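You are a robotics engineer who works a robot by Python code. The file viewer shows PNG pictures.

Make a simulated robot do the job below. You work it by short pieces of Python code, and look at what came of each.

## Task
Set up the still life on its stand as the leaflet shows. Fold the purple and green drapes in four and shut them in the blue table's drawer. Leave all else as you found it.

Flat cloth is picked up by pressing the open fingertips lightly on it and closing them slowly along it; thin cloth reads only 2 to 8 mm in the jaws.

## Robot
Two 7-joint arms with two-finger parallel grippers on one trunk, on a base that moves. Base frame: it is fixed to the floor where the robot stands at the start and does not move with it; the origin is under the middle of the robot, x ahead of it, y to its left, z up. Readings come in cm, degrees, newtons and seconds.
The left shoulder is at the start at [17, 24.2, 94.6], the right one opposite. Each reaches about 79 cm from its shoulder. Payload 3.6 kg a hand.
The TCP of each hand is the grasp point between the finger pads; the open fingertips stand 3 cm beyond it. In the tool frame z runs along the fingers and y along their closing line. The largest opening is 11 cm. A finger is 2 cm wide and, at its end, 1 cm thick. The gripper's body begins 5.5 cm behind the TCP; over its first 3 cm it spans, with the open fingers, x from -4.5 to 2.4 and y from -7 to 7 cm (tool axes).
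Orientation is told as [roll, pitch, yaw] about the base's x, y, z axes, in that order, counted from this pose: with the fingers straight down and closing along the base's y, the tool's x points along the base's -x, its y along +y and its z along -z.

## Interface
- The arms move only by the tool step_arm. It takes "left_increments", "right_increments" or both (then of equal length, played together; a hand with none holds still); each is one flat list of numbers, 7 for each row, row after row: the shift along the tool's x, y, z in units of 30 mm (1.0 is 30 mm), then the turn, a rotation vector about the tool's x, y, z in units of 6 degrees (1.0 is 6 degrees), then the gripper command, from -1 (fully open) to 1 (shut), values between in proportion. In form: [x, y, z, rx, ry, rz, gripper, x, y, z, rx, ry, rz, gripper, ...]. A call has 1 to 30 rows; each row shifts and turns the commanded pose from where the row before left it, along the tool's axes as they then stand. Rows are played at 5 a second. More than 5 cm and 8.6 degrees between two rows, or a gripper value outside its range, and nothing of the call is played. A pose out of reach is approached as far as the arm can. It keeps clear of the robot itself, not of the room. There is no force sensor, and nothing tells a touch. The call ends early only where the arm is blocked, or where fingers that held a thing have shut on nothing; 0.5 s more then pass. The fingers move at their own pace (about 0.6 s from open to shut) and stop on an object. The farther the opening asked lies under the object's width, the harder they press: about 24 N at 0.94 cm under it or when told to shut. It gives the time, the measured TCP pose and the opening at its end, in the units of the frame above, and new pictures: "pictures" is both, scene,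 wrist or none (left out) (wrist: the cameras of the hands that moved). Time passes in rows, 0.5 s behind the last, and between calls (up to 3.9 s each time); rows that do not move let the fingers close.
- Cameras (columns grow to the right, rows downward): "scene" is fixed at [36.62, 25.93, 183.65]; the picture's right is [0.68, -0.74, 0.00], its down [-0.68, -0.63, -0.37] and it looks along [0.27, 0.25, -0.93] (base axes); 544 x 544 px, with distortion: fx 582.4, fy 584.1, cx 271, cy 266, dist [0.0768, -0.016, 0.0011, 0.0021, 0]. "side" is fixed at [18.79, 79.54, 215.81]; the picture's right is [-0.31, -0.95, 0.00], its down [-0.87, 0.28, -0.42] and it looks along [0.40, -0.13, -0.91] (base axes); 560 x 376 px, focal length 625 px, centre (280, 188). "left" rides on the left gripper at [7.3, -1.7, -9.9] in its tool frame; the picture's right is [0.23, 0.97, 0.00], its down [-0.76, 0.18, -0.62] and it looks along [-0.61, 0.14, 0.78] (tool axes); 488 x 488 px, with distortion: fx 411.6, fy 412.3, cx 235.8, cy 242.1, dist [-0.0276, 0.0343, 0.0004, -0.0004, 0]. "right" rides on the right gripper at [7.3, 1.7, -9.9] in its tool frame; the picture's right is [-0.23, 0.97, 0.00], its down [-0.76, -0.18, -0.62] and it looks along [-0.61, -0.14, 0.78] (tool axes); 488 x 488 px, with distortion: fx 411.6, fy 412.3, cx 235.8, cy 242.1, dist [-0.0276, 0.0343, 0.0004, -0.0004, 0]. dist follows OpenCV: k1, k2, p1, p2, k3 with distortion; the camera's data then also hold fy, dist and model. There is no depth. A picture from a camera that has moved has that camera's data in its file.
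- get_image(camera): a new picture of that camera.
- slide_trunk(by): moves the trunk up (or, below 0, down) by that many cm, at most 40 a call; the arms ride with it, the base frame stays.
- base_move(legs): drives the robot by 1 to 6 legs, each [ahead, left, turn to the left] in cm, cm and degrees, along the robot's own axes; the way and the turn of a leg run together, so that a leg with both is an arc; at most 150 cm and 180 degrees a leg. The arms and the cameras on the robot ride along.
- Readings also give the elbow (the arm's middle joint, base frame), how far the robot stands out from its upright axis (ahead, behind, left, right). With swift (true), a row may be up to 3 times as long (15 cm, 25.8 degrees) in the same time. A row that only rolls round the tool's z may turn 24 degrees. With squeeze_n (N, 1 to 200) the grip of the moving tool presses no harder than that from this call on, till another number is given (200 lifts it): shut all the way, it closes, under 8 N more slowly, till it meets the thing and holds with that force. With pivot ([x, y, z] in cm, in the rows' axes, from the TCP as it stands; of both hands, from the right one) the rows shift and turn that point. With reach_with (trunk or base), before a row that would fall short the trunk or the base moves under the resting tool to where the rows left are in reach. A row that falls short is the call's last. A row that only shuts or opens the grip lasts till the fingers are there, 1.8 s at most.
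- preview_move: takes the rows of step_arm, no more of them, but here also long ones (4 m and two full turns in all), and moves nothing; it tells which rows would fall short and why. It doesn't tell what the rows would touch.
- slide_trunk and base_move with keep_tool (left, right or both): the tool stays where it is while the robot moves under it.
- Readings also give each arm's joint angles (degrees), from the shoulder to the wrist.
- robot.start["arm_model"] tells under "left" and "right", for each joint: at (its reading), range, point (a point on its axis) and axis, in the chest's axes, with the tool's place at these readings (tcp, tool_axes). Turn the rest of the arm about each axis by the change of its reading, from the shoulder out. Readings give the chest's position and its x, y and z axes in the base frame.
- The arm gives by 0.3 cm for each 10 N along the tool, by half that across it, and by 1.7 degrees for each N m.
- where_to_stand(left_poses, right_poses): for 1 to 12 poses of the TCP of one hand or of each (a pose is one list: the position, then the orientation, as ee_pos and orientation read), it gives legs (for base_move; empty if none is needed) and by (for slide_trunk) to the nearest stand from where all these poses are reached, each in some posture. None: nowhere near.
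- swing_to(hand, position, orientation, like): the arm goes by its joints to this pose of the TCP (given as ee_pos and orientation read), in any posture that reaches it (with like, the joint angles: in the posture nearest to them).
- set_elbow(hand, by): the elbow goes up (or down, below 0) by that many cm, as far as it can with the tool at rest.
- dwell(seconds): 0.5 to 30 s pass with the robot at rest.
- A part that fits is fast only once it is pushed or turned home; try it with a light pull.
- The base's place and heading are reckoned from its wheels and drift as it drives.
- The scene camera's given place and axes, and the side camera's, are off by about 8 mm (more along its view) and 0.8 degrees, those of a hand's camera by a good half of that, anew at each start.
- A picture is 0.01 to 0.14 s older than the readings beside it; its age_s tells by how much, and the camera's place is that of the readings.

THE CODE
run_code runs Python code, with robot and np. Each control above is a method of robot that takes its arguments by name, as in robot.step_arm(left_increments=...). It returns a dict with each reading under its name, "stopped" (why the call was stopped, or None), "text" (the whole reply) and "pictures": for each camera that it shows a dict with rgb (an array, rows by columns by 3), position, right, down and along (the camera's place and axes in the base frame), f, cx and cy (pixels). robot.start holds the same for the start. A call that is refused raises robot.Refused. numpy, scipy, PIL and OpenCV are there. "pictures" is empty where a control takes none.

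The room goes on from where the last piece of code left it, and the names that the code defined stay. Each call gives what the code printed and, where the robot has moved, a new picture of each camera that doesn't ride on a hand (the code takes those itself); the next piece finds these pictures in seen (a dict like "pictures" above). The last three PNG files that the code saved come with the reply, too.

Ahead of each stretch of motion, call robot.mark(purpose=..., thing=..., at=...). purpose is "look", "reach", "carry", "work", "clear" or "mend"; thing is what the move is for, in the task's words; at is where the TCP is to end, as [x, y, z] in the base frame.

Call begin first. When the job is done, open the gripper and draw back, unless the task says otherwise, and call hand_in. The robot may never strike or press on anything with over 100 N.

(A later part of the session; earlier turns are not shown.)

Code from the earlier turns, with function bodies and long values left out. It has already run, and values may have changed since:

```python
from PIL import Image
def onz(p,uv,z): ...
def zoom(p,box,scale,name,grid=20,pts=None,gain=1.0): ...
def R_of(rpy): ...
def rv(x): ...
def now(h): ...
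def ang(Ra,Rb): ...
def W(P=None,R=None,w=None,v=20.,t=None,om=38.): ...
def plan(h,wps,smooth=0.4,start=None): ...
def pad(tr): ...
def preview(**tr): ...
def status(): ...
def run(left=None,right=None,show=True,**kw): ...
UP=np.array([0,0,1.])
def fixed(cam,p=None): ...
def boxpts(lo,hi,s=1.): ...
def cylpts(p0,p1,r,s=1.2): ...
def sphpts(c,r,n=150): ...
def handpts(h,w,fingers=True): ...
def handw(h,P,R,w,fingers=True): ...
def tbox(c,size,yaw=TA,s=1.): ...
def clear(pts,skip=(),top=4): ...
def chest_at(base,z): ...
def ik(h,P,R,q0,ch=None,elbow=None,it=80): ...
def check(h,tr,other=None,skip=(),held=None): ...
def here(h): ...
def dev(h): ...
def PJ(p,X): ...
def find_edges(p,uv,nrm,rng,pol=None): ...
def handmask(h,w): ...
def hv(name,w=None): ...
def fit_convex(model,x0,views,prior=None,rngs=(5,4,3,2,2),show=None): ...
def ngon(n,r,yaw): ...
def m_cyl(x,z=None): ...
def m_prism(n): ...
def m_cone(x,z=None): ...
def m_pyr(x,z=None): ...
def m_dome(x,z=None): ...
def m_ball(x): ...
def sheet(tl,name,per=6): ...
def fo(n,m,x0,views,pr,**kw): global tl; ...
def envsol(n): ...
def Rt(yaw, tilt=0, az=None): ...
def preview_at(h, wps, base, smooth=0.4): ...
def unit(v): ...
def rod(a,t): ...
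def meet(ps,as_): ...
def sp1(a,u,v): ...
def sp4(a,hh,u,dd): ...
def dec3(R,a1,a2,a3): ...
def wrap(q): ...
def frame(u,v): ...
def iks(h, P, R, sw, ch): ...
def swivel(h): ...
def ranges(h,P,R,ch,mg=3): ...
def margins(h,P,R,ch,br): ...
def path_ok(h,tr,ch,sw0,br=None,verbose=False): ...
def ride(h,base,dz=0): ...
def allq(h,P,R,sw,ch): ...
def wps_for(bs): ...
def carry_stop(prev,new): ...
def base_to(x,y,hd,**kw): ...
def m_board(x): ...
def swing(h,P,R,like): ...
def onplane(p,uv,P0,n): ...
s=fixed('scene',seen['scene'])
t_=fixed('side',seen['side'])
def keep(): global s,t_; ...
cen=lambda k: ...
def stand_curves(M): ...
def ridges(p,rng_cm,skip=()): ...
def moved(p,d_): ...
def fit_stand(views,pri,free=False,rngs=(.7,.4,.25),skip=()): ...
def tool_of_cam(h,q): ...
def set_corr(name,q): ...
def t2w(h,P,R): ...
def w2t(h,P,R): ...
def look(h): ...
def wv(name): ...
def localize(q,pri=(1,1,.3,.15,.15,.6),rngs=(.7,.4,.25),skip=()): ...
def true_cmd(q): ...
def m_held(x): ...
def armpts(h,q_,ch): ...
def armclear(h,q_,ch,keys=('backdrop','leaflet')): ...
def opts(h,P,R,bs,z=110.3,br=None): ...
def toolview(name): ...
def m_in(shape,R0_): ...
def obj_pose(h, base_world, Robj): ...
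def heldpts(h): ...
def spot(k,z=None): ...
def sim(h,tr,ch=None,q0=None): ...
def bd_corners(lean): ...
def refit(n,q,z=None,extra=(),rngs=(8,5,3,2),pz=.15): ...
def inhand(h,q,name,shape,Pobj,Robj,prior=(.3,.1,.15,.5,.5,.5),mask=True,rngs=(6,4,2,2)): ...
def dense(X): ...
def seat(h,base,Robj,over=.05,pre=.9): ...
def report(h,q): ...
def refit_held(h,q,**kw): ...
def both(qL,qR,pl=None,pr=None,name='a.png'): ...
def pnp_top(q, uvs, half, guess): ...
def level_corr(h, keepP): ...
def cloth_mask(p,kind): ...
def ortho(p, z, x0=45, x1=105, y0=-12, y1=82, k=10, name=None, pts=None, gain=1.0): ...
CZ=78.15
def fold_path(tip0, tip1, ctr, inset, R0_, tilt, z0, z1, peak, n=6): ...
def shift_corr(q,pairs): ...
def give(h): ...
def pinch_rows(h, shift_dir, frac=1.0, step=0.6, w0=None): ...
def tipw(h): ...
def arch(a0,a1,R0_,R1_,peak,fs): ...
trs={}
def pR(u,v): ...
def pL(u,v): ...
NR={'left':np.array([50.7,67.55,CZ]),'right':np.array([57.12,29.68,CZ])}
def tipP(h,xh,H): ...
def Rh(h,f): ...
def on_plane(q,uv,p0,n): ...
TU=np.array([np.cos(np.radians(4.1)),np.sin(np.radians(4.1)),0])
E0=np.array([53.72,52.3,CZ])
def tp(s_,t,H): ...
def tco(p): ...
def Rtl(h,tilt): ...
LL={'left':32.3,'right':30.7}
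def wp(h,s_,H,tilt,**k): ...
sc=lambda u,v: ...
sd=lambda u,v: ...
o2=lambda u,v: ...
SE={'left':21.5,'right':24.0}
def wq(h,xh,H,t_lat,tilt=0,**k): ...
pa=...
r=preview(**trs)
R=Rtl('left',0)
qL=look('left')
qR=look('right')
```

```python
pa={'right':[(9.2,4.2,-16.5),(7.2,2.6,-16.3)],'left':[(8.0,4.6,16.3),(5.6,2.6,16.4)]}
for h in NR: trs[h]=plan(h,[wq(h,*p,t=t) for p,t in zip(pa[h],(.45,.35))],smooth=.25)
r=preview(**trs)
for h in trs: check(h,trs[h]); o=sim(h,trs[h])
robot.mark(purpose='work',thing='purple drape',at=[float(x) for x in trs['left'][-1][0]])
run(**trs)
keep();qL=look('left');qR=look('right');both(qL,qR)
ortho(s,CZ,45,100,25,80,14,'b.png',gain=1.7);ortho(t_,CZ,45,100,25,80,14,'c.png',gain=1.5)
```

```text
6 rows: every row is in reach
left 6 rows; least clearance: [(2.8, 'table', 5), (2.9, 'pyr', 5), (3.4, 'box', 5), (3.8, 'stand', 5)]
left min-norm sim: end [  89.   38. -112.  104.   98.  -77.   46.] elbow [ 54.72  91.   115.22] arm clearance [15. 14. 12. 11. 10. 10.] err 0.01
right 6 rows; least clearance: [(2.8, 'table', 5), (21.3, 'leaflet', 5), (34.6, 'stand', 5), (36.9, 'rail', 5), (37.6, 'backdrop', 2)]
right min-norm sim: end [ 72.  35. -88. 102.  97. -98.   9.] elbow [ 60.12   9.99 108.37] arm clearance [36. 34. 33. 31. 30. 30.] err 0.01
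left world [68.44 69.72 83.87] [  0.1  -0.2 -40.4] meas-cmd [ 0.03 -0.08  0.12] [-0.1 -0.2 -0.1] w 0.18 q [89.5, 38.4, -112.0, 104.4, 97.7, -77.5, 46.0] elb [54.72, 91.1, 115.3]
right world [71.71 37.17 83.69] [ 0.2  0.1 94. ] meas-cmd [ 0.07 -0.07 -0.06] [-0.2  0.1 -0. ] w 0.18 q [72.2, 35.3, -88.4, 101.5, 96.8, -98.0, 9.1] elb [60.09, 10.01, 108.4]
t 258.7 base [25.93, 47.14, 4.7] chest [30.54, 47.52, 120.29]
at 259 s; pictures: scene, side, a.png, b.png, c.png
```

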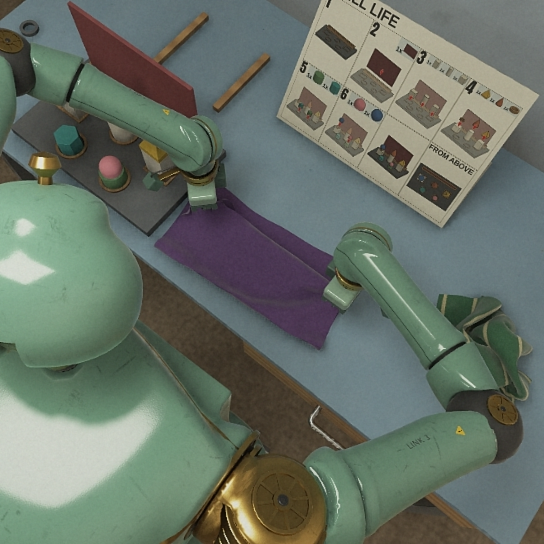

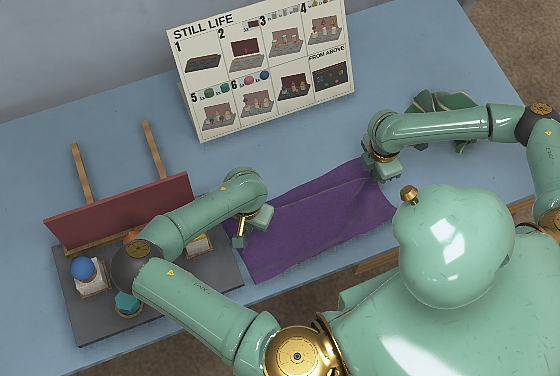

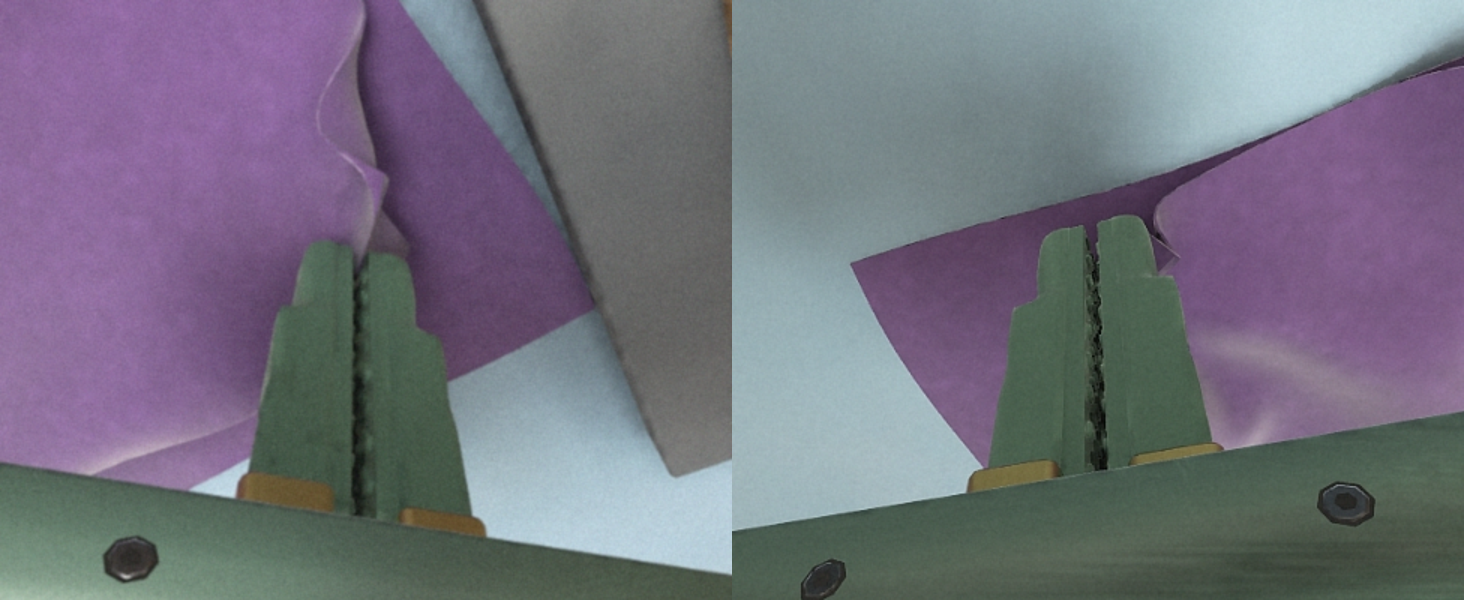

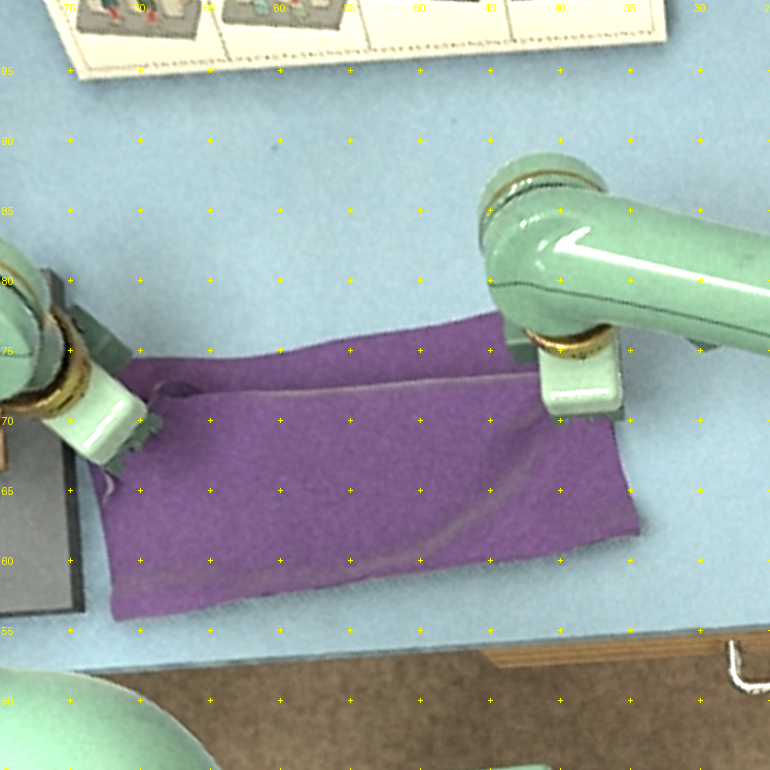

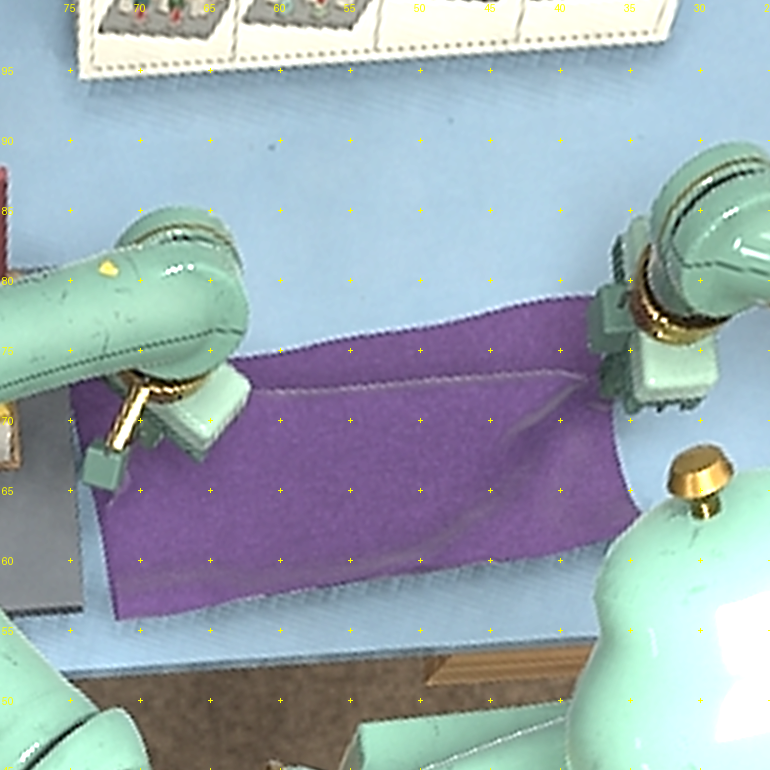

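```python
zoom(qR,(150,70,400,320),4,'a.png',grid=0,gain=1.8)
zoom(qL,(100,0,400,330),3.2,'b.png',grid=0,gain=1.6)
Image.fromarray(np.hstack([zoom(s,(150,170,360,380),3.5,None,grid=0,gain=2),zoom(t_,(220,130,430,340),3.5,None,grid=0,gain=1.6)])).save('c.png')
for uv,H in (((1180,258),.3),((1180,258),1),((1157,205),1.),((1157,205),2.),((850,263),0)): print('R',H,tco(onz(qR,pR(*uv),CZ+H)).round(1))
print(tco(tipw('right')[0]),tco(tipw('left')[0]))
```

```text
R 0.3 [ 14.8 -14.7   0.3]
R 1 [ 14.9 -15.1   1. ]
R 1.0 [ 15.2 -16.7   1. ]
R 2.0 [ 15.2 -17.2   2. ]
R 0 [ 23.8 -16.6   0. ]
[ 16.8 -16.3   2.6] [15.9 16.4  2.6]
at 259 s; pictures: a.png, b.png, c.png
```

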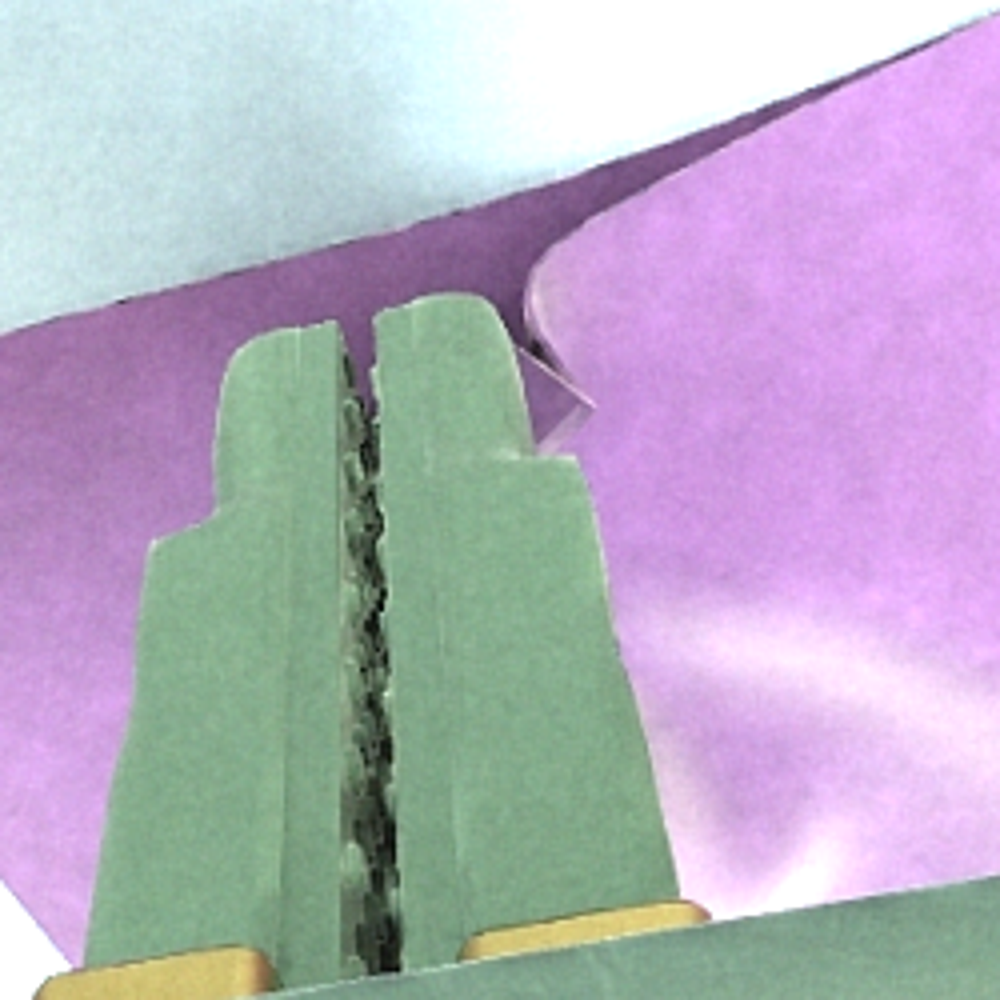

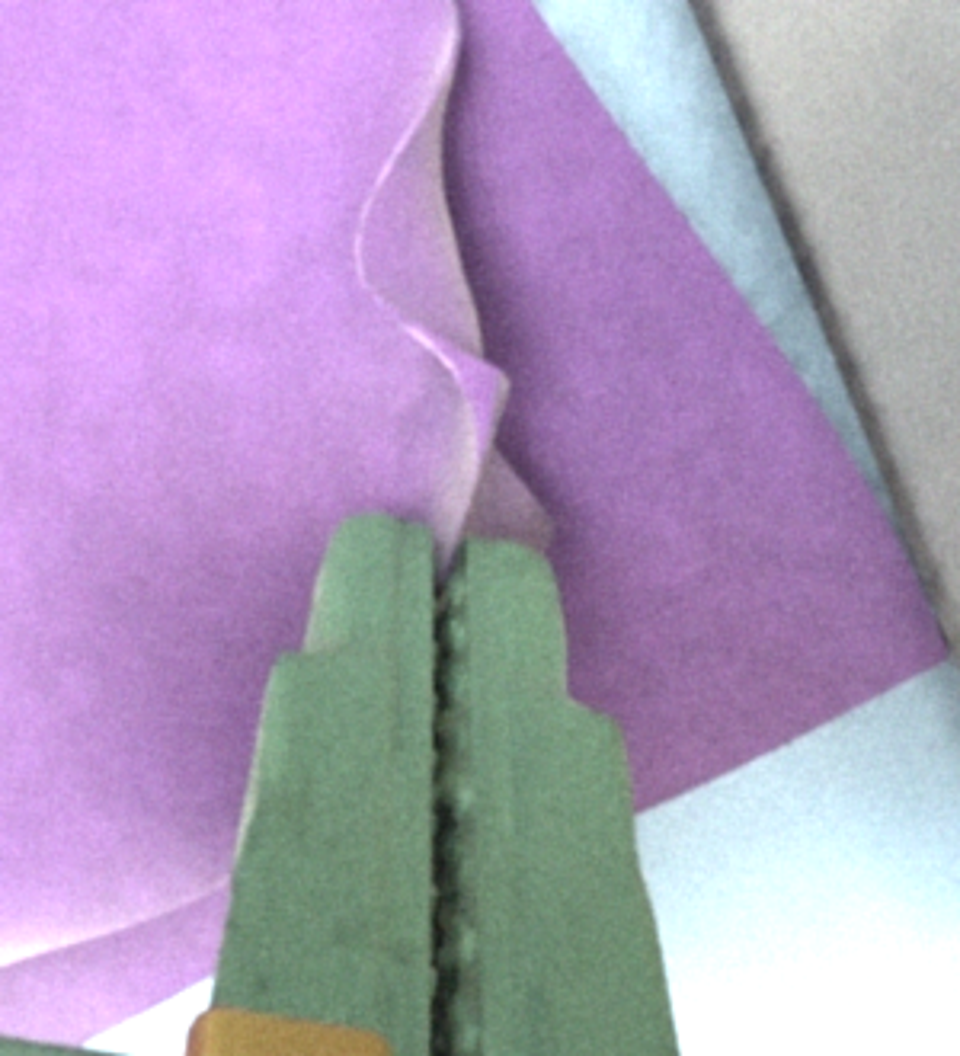

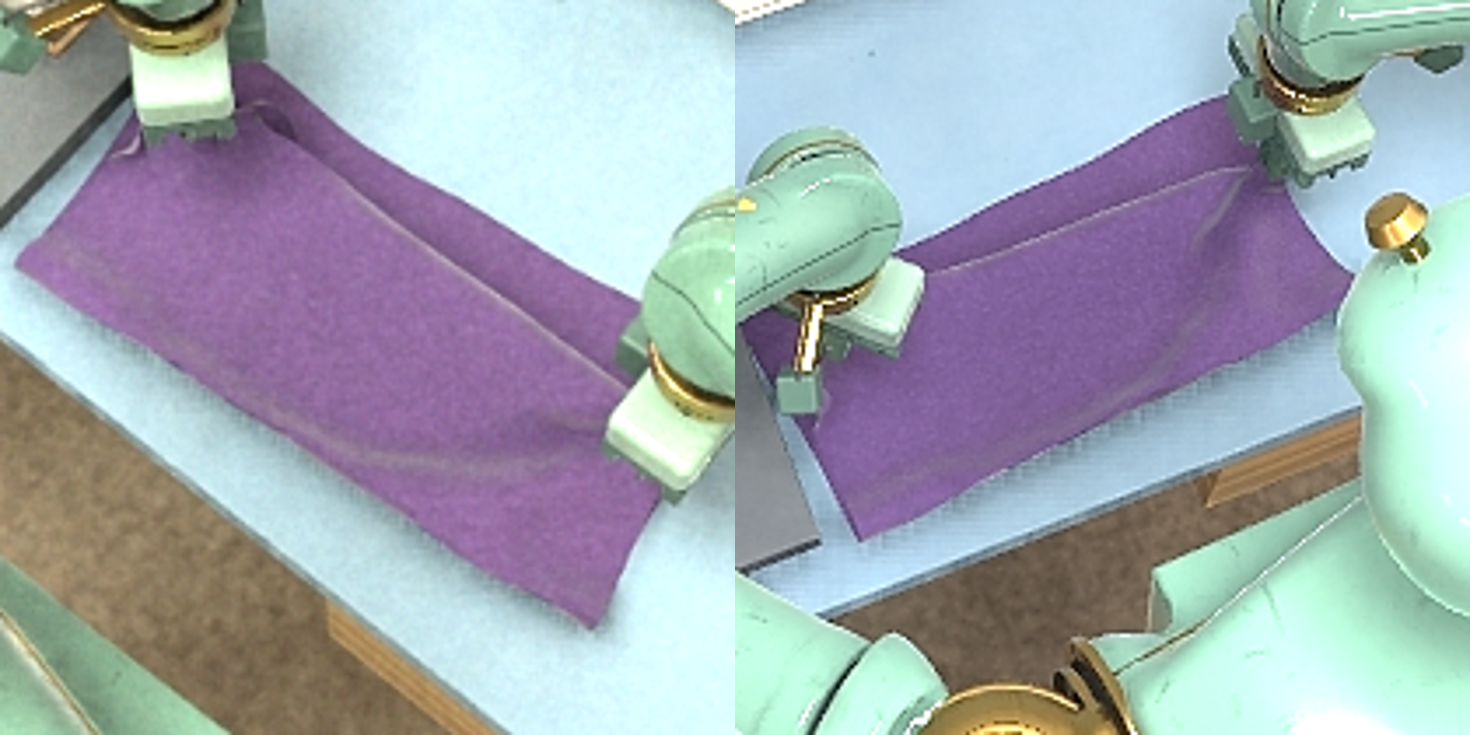

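```python
def ws(h,s_,H,t_lat,tilt=0,**k): R=Rtl(h,tilt); return W(tp(s_,t_lat,H)-3*R[:,2],R,**k)
pa={'right':[(15.4,5.8,-16.3,28),(15.6,3.6,-16.3,28),(14.0,1.3,-16.3,15)],'left':[(14.9,5.4,16.4,28),(15.3,3.4,16.4,28),(14.2,1.3,16.4,15)]}
for h in NR: trs[h]=plan(h,[ws(h,*p,t=t) for p,t in zip(pa[h],(.9,.4,.5))],smooth=.2)
r=preview(**trs)
for h in trs: check(h,trs[h]); o=sim(h,trs[h])
if 'every row' in r['text']:
    robot.mark(purpose='work',thing='purple drape',at=[float(x) for x in trs['left'][-1][0]])
    run(**trs)
keep();qL=look('left');qR=look('right');both(qL,qR)
ortho(s,CZ,45,100,25,80,14,'b.png',gain=1.7);ortho(t_,CZ,45,100,25,80,14,'c.png',gain=1.5)
```

```text
10 rows: every row is in reach
left 10 rows; least clearance: [(1.1, 'table', 9), (2.9, 'pyr', 8), (3.1, 'box', 9), (3.6, 'stand', 8)]
left min-norm sim: end [  86.   42. -116.  117.   69.  -75.   65.] elbow [ 52.92  92.74 113.91] arm clearance [11. 13. 15. 16. 18. 18. 17. 16. 15. 15.] err 0.02
right 10 rows; least clearance: [(1.2, 'table', 9), (22.1, 'leaflet', 0), (33.8, 'stand', 6), (37.1, 'rail', 0), (37.4, 'backdrop', 1)]
right min-norm sim: end [ 67.  40. -93. 117.  72. -95.  24.] elbow [ 58.04   7.75 106.88] arm clearance [31. 33. 36. 38. 40. 40. 39. 38. 37. 36.] err 0.02
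left world [65.96 69.55 82.58] [ 10.5 -10.8 -41.4] meas-cmd [ 0.03 -0.07  0.24] [-0.2 -0.  -0.2] w 0.18 q [86.2, 42.6, -115.7, 117.9, 69.4, -75.4, 64.9] elb [52.82, 92.81, 113.91]
right world [68.17 36.96 82.28] [-15.1   0.1  93.9] meas-cmd [ 0.1  -0.03 -0.07] [-0.2 -0.2 -0.1] w 0.18 q [66.8, 39.7, -92.7, 117.3, 72.1, -95.9, 23.6] elb [57.9, 7.8, 106.61]
t 261.1 base [25.93, 47.14, 4.7] chest [30.54, 47.53, 120.28]
at 261 s; pictures: scene, side, a.png, b.png, c.png
```

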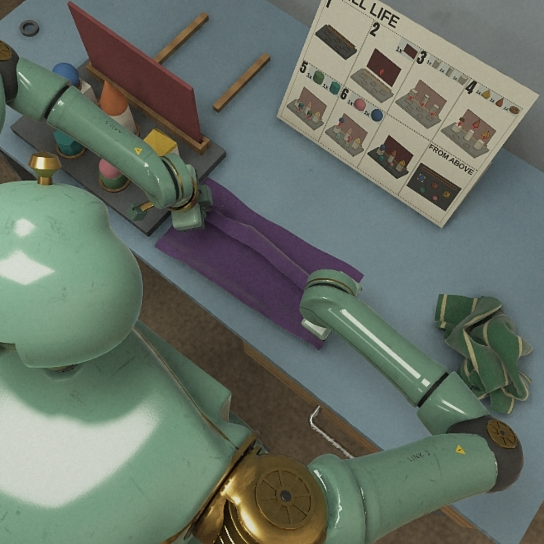

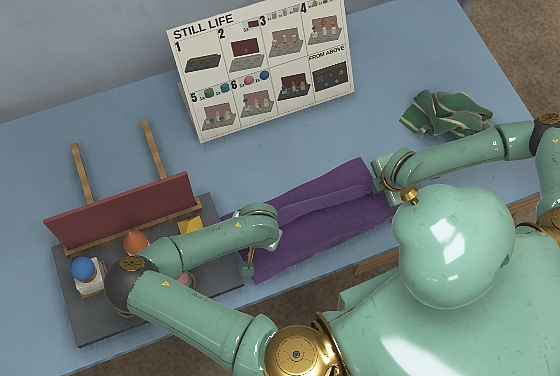

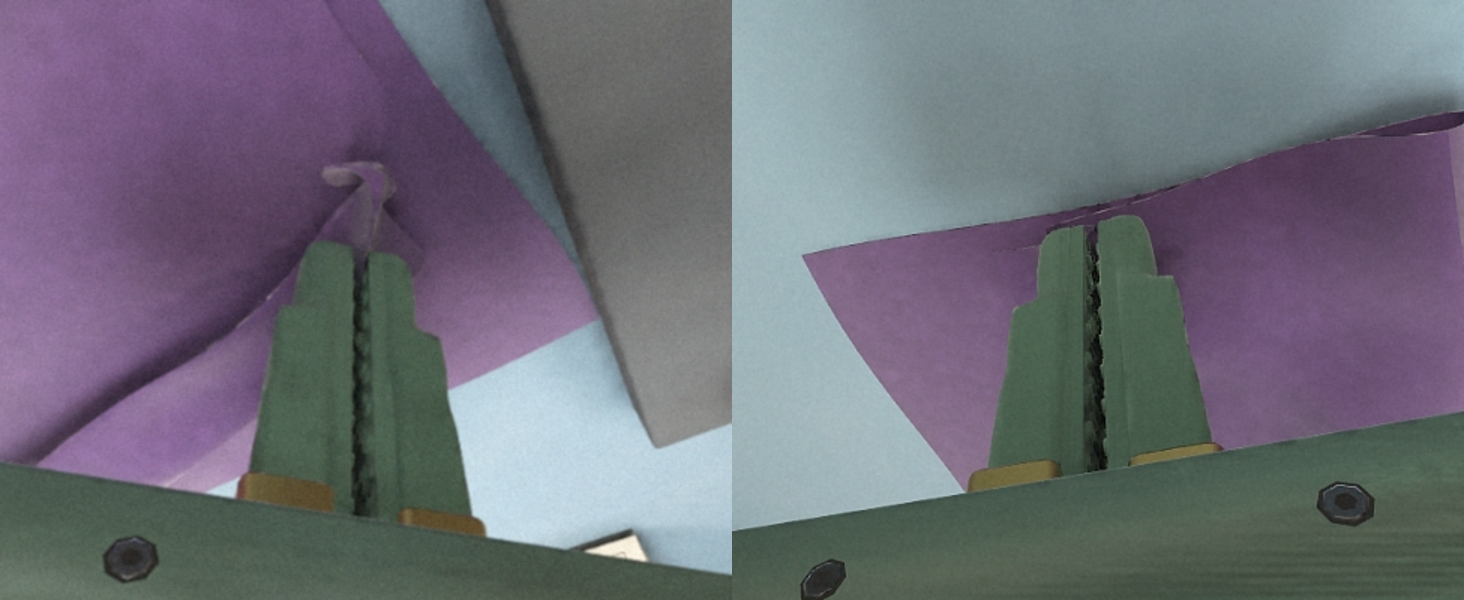

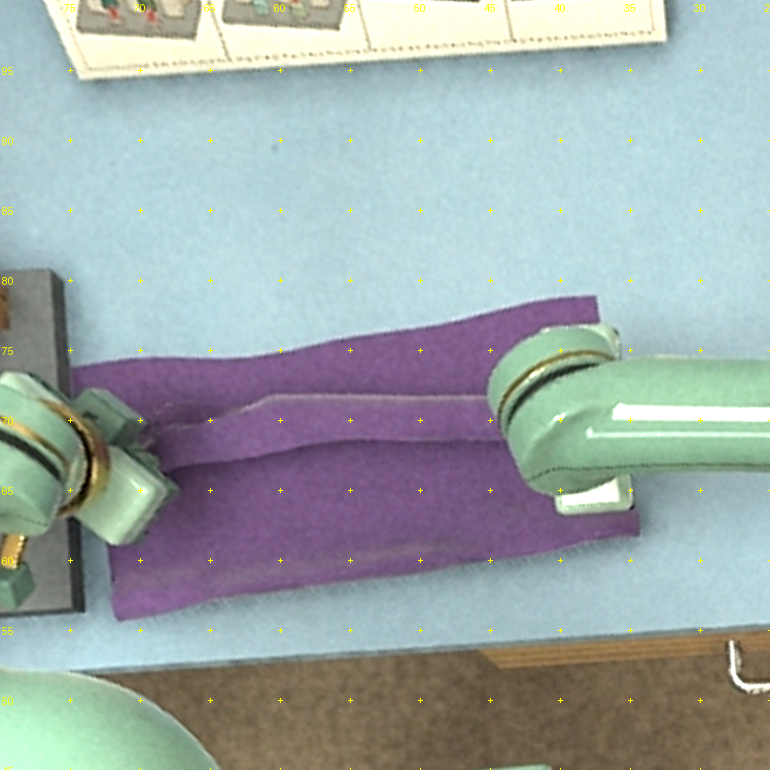

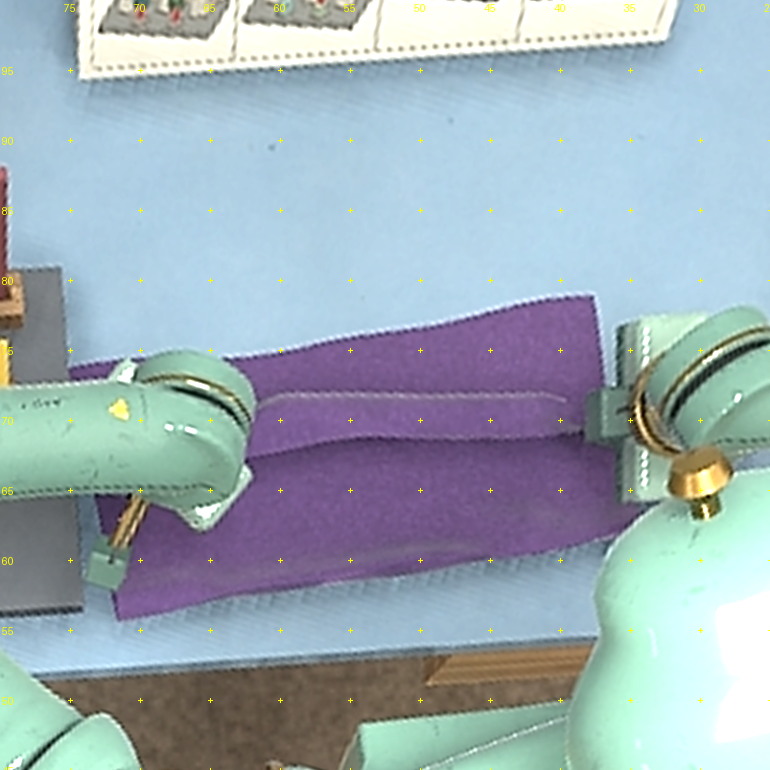

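```python
zoom(qR,(130,70,400,290),4.4,'a.png',grid=0,gain=2.)
zoom(qL,(0,60,400,340),3,'b.png',grid=0,gain=1.8)
Image.fromarray(np.hstack([zoom(s,(150,170,360,380),3.5,None,grid=0,gain=2),zoom(t_,(220,130,430,340),3.5,None,grid=0,gain=1.6)])).save('c.png')
print(tco(tipw('right')[0]),tco(tipw('left')[0]))
```

```text
[ 14.  -16.3   1.3] [14.2 16.4  1.3]
at 261 s; pictures: a.png, b.png, c.png
```

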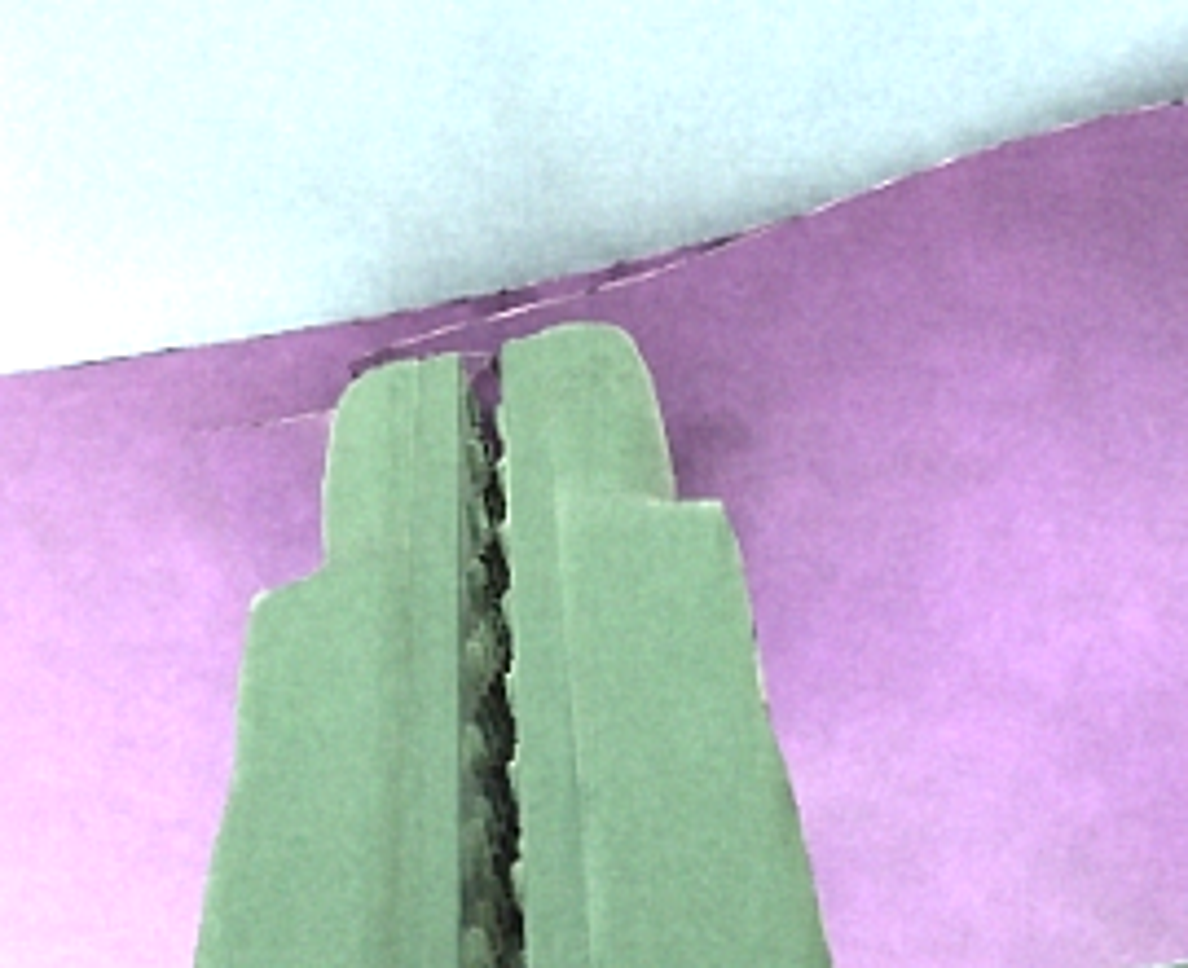

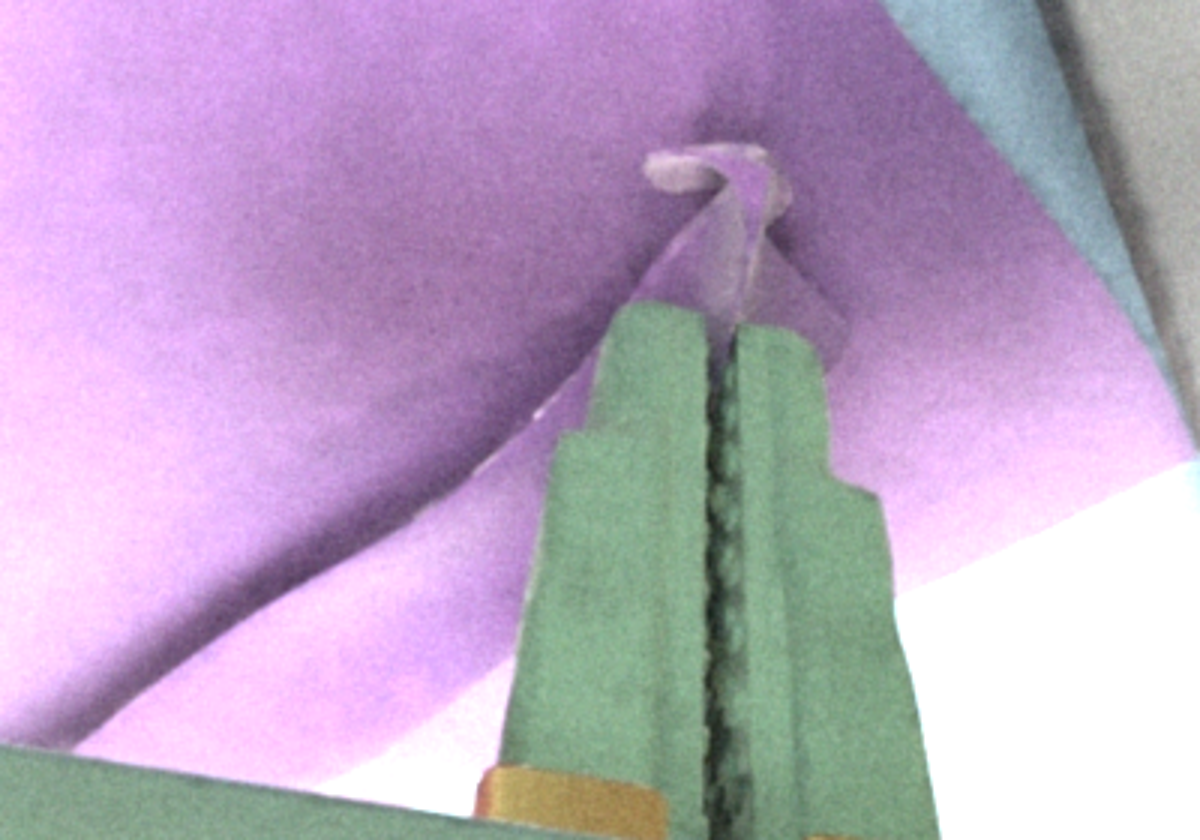

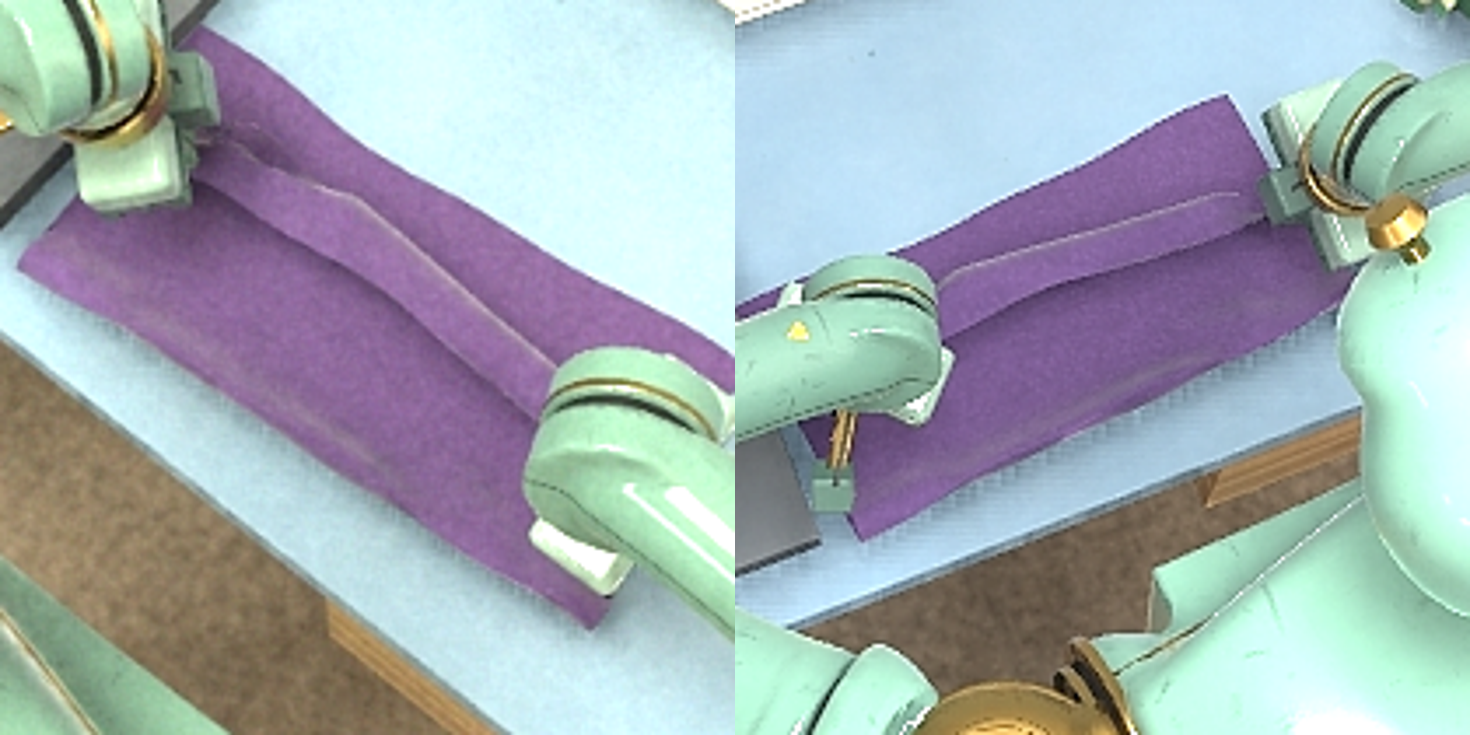

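```python
def spread_rows(h,P,R,d,w1,frac=1.,step=.7,w0=0.):
    n=int(np.ceil((w1-w0)/step)); return [(*w2t(h,P+d*frac*(w-w0)/2,R),float(w)) for w in np.linspace(w0,w1,n+1)[1:]]
for yaw in (-45,-52,-58,-64):
  for lean in (0,8,14):
    R=R_of([0,0,yaw]); d=R[:,1]*np.sign(R[:,1]@TU); R=rv(d*lean*(1 if (rv(d*5)@R)[1,2]>0 else -1))@R
    P=tp(14.3,16.4,-.05+np.sin(np.radians(lean))*.8)-3*R[:,2]
    print(yaw,lean,tco(E0+d).round(2),end=' '); check('left',spread_rows('left',P,R,d,5.8))
```

```text
-45 0 [0.76 0.65 0.  ] left 9 rows; least clearance: [(0.1, 'table', 0), (0.5, 'stand', 7), (1.3, 'pyr', 8), (1.4, 'box', 8)]
-45 8 [0.76 0.65 0.  ] left 9 rows; least clearance: [(0.1, 'table', 0), (0.4, 'stand', 7), (2.5, 'pyr', 8), (2.6, 'box', 7)]
-45 14 [0.76 0.65 0.  ] left 9 rows; least clearance: [(0.1, 'table', 0), (0.3, 'stand', 7), (3.4, 'pyr', 7), (3.5, 'box', 7)]
-52 0 [0.83 0.56 0.  ] left 9 rows; least clearance: [(0.1, 'table', 0), (0.6, 'stand', 8), (2.5, 'box', 7), (2.5, 'pyr', 6)]
-52 8 [0.83 0.56 0.  ] left 9 rows; least clearance: [(0.1, 'table', 0), (0.5, 'stand', 8), (3.7, 'pyr', 6), (3.8, 'box', 6)]
-52 14 [0.83 0.56 0.  ] left 9 rows; least clearance: [(0.1, 'table', 0), (0.4, 'stand', 8), (4.2, 'backdrop', 8), (4.6, 'pyr', 6), (4.7, 'box', 5)]
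-58 0 [0.88 0.47 0.  ] left 9 rows; least clearance: [(0.1, 'table', 0), (1.2, 'stand', 8), (2.9, 'pyr', 8), (3.5, 'box', 5)]
-58 8 [0.88 0.47 0.  ] left 9 rows; least clearance: [(0.1, 'table', 0), (1.1, 'stand', 8), (4.0, 'pyr', 8), (4.1, 'backdrop', 8), (4.8, 'box', 3)]
-58 14 [0.88 0.47 0.  ] left 9 rows; least clearance: [(0.1, 'table', 0), (1.1, 'stand', 8), (4.6, 'backdrop', 8), (5.1, 'pyr', 8), (5.7, 'box', 3)]
-64 0 [0.93 0.37 0.  ] left 9 rows; least clearance: [(0.1, 'table', 0), (1.6, 'stand', 8), (2.2, 'pyr', 8), (3.2, 'box', 8)]
-64 8 [0.93 0.37 0.  ] left 9 rows; least clearance: [(0.1, 'table', 0), (1.6, 'stand', 8), (3.7, 'pyr', 8), (4.6, 'backdrop', 8), (4.8, 'box', 7)]
-64 14 [0.93 0.37 0.  ] left 9 rows; least clearance: [(0.1, 'table', 0), (1.6, 'stand', 8), (5.0, 'pyr', 8), (5.3, 'backdrop', 8), (6.6, 'box', 1)]
at 261 s; pictures: none, as the robot has not moved
```

```python
SP={}
for h,R,t_l,s_ in (('left',R_of([0,0,-58]),16.4,14.3),('right',Rtl('right',0),-16.3,14.1)):
    d=R[:,1]*np.sign(R[:,1]@TU); P=tp(s_,t_l,-.2)-3*R[:,2]; SP[h]=(P,R,d)
    trs[h]=plan(h,[W(P+UP*.9,R,t=.5),W(P,R,t=.4)],smooth=.2)+spread_rows(h,P,R,d,4.5,step=.65)
r=preview(**trs)
for h in trs: check(h,trs[h]); o=sim(h,trs[h])
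if 'every row' in r['text']:
    robot.mark(purpose='work',thing='purple drape',at=[float(x) for x in trs['left'][-1][0]])
    run(**trs)
keep();gL,qL=give('left');gR,qR=give('right');print(gL,gR)
Image.fromarray(np.hstack([zoom(qL,(0,0,488,400),1.5,None,grid=0,gain=1.5),zoom(qR,(0,0,488,400),1.5,None,grid=0,gain=1.6)])).save('a.png')
ortho(s,CZ,45,100,25,80,14,'b.png',gain=1.7);ortho(t_,CZ,45,100,25,80,14,'c.png',gain=1.5)
```

```text
13 rows: every row is in reach
left 13 rows; least clearance: [(-0.1, 'table', 5), (1.6, 'stand', 12), (3.1, 'pyr', 0), (3.2, 'box', 0)]
left min-norm sim: end [  89.   37. -116.  100.   95.  -71.   24.] elbow [ 54.9   90.62 114.56] arm clearance [14. 12. 11. 10. 10. 10. 10. 10.  9.  9.  9.  8.  8.] err 0.0
right 13 rows; least clearance: [(-0.1, 'table', 5), (20.5, 'leaflet', 12), (33.8, 'stand', 0), (36.5, 'rail', 7)]
right min-norm sim: end [ 70.  35. -90.  99.  93. -94.   7.] elbow [ 59.73  10.32 107.19] arm clearance [35. 34. 32. 31. 31. 31. 30. 30. 30. 30. 29. 29. 29.] err 0.02
left world [68.57 70.72 81.29] [ -0.2   0.  -58.3] meas-cmd [-0.15 -0.15  0.34] [-0.1  0.2 -0.3] w 4.59 q [89.2, 37.3, -116.3, 100.6, 96.0, -71.5, 24.2] elb [55.0, 90.6, 114.79]
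right world [71.15 37.22 81.17] [-0.2 -0.4 94.2] meas-cmd [-0.04  0.01  0.22] [ 0.4 -0.2  0.2] w 4.51 q [69.6, 34.9, -89.6, 100.1, 92.4, -94.1, 7.2] elb [59.69, 10.11, 107.2]
t 264.1 base [25.93, 47.14, 4.7] chest [30.46, 47.5, 120.26]
[-0.1  -0.09  0.29] [-0.1   0.04  0.25]
at 264 s; pictures: scene, side, a.png, b.png, c.png
```

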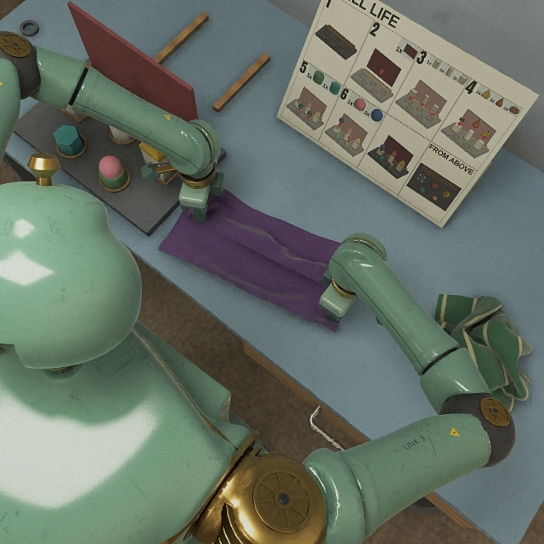

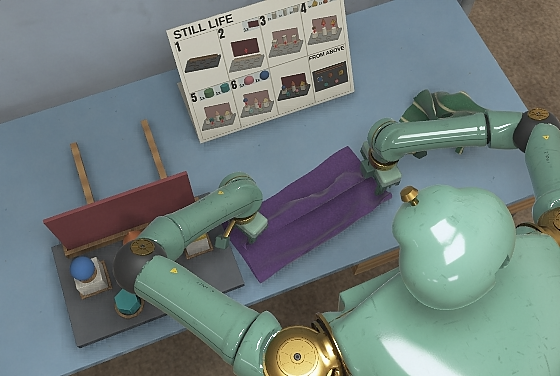

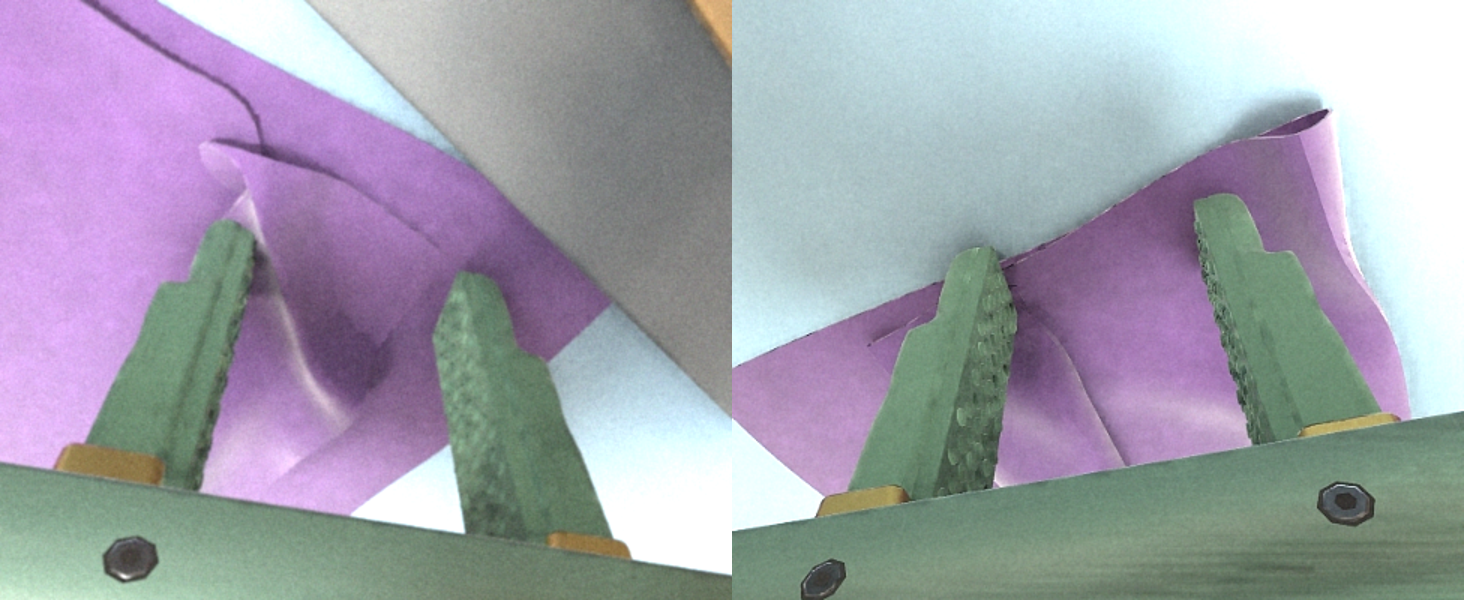

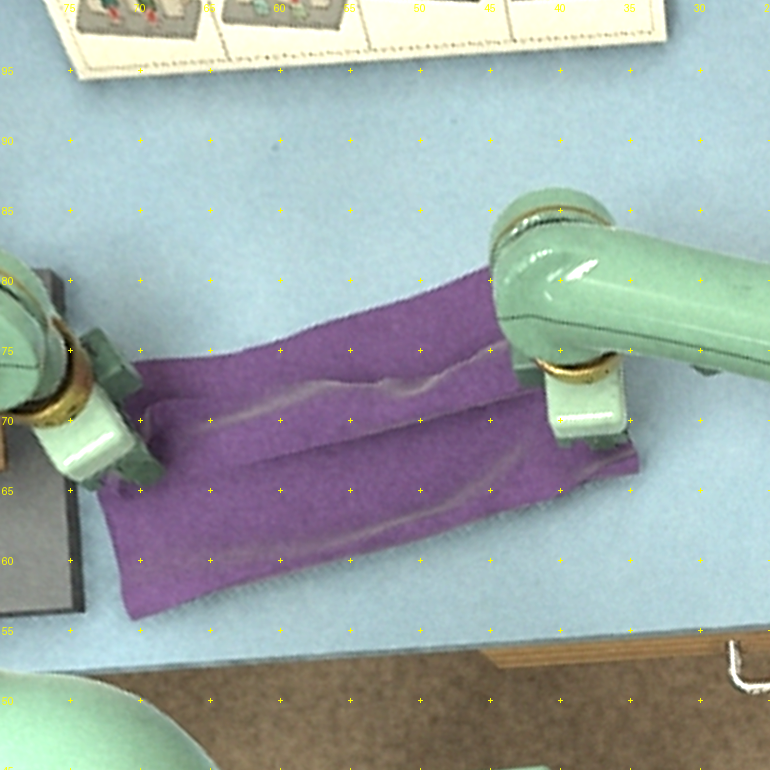

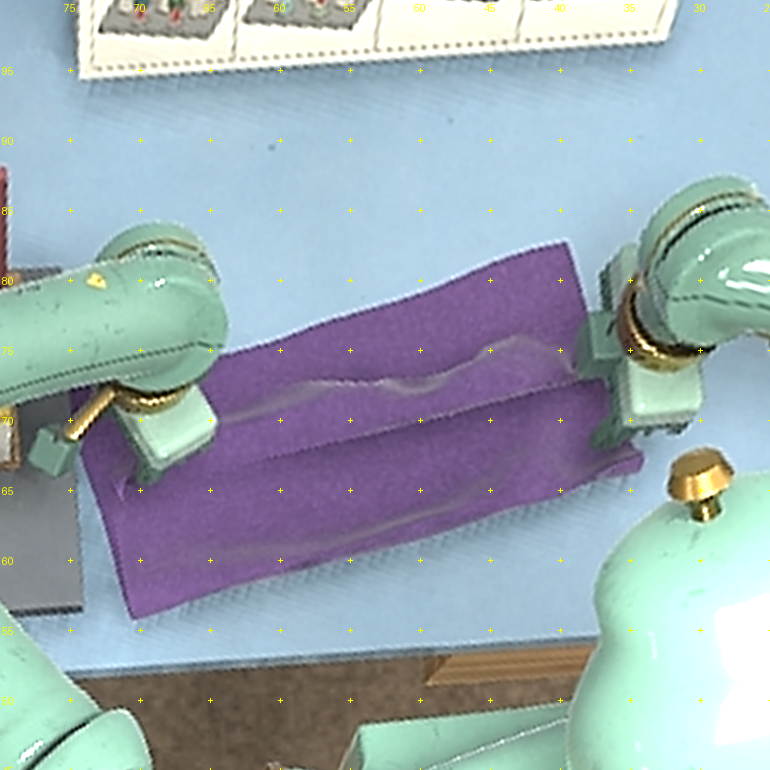

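```python
def dirv(a): return np.array([np.cos(np.radians(a)),np.sin(np.radians(a)),0])
G={'left':(np.array([57.5,68.7,81.]),R_of([0,0,-76])),'right':(np.array([67.1,36.9,81.]),R_of([0,0,104]))}
for h in G:
    P,R=now(h)
    trs[h]=plan(h,[W(P+UP*2.8,R,t=.4),W(G[h][0]+UP*3.5,G[h][1],w=3.4,t=.9)],smooth=.3)
r=preview(**trs)
for h in trs: check(h,trs[h]); o=sim(h,trs[h])
if 'every row' in r['text']:
    robot.mark(purpose='mend',thing='purple drape',at=[float(x) for x in G['left'][0]])
    run(**trs)
keep();qL=look('left');qR=look('right')
Image.fromarray(np.hstack([zoom(qL,(0,0,488,400),1.5,None,grid=0,gain=1.3),zoom(qR,(0,0,488,400),1.5,None,grid=0,gain=1.4)])).save('a.png')
ortho(s,CZ,45,100,25,80,14,'b.png',gain=1.7);ortho(t_,CZ,45,100,25,80,14,'c.png',gain=1.5)
```

```text
8 rows: every row is in reach
left 8 rows; least clearance: [(0.4, 'table', 0), (1.6, 'stand', 0), (3.4, 'pyr', 2), (3.6, 'box', 0)]
left min-norm sim: end [  92.   44. -121.  128.   86.  -78.   31.] elbow [ 52.83  93.3  116.33] arm clearance [ 8.  8.  9. 11. 13. 16. 17. 18.] err 0.02
right 8 rows; least clearance: [(0.4, 'table', 0), (20.7, 'leaflet', 0), (33.7, 'stand', 7), (36.4, 'rail', 6)]
right min-norm sim: end [ 72.  39. -91. 112.  96. -99.   8.] elbow [ 59.35   8.37 108.82] arm clearance [29. 29. 30. 31. 32. 33. 34. 34.] err 0.02
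left world [57.5  68.69 84.72] [  0.3  -0.1 -76.1] meas-cmd [-0.   -0.01  0.22] [-0.  -0.3 -0.1] w 3.44 q [92.2, 43.9, -120.4, 128.3, 85.9, -78.6, 31.5] elb [52.82, 93.51, 116.2]
right world [67.18 36.87 84.47] [ -0.2  -0.  103.8] meas-cmd [ 0.08 -0.04 -0.04] [ 0.1 -0.1 -0.2] w 3.55 q [72.4, 38.8, -91.0, 112.7, 95.5, -99.0, 7.9] elb [59.4, 8.29, 108.8]
t 266.2 base [25.93, 47.14, 4.7] chest [30.55, 47.51, 120.27]
at 266 s; pictures: scene, side, a.png, b.png, c.png
```

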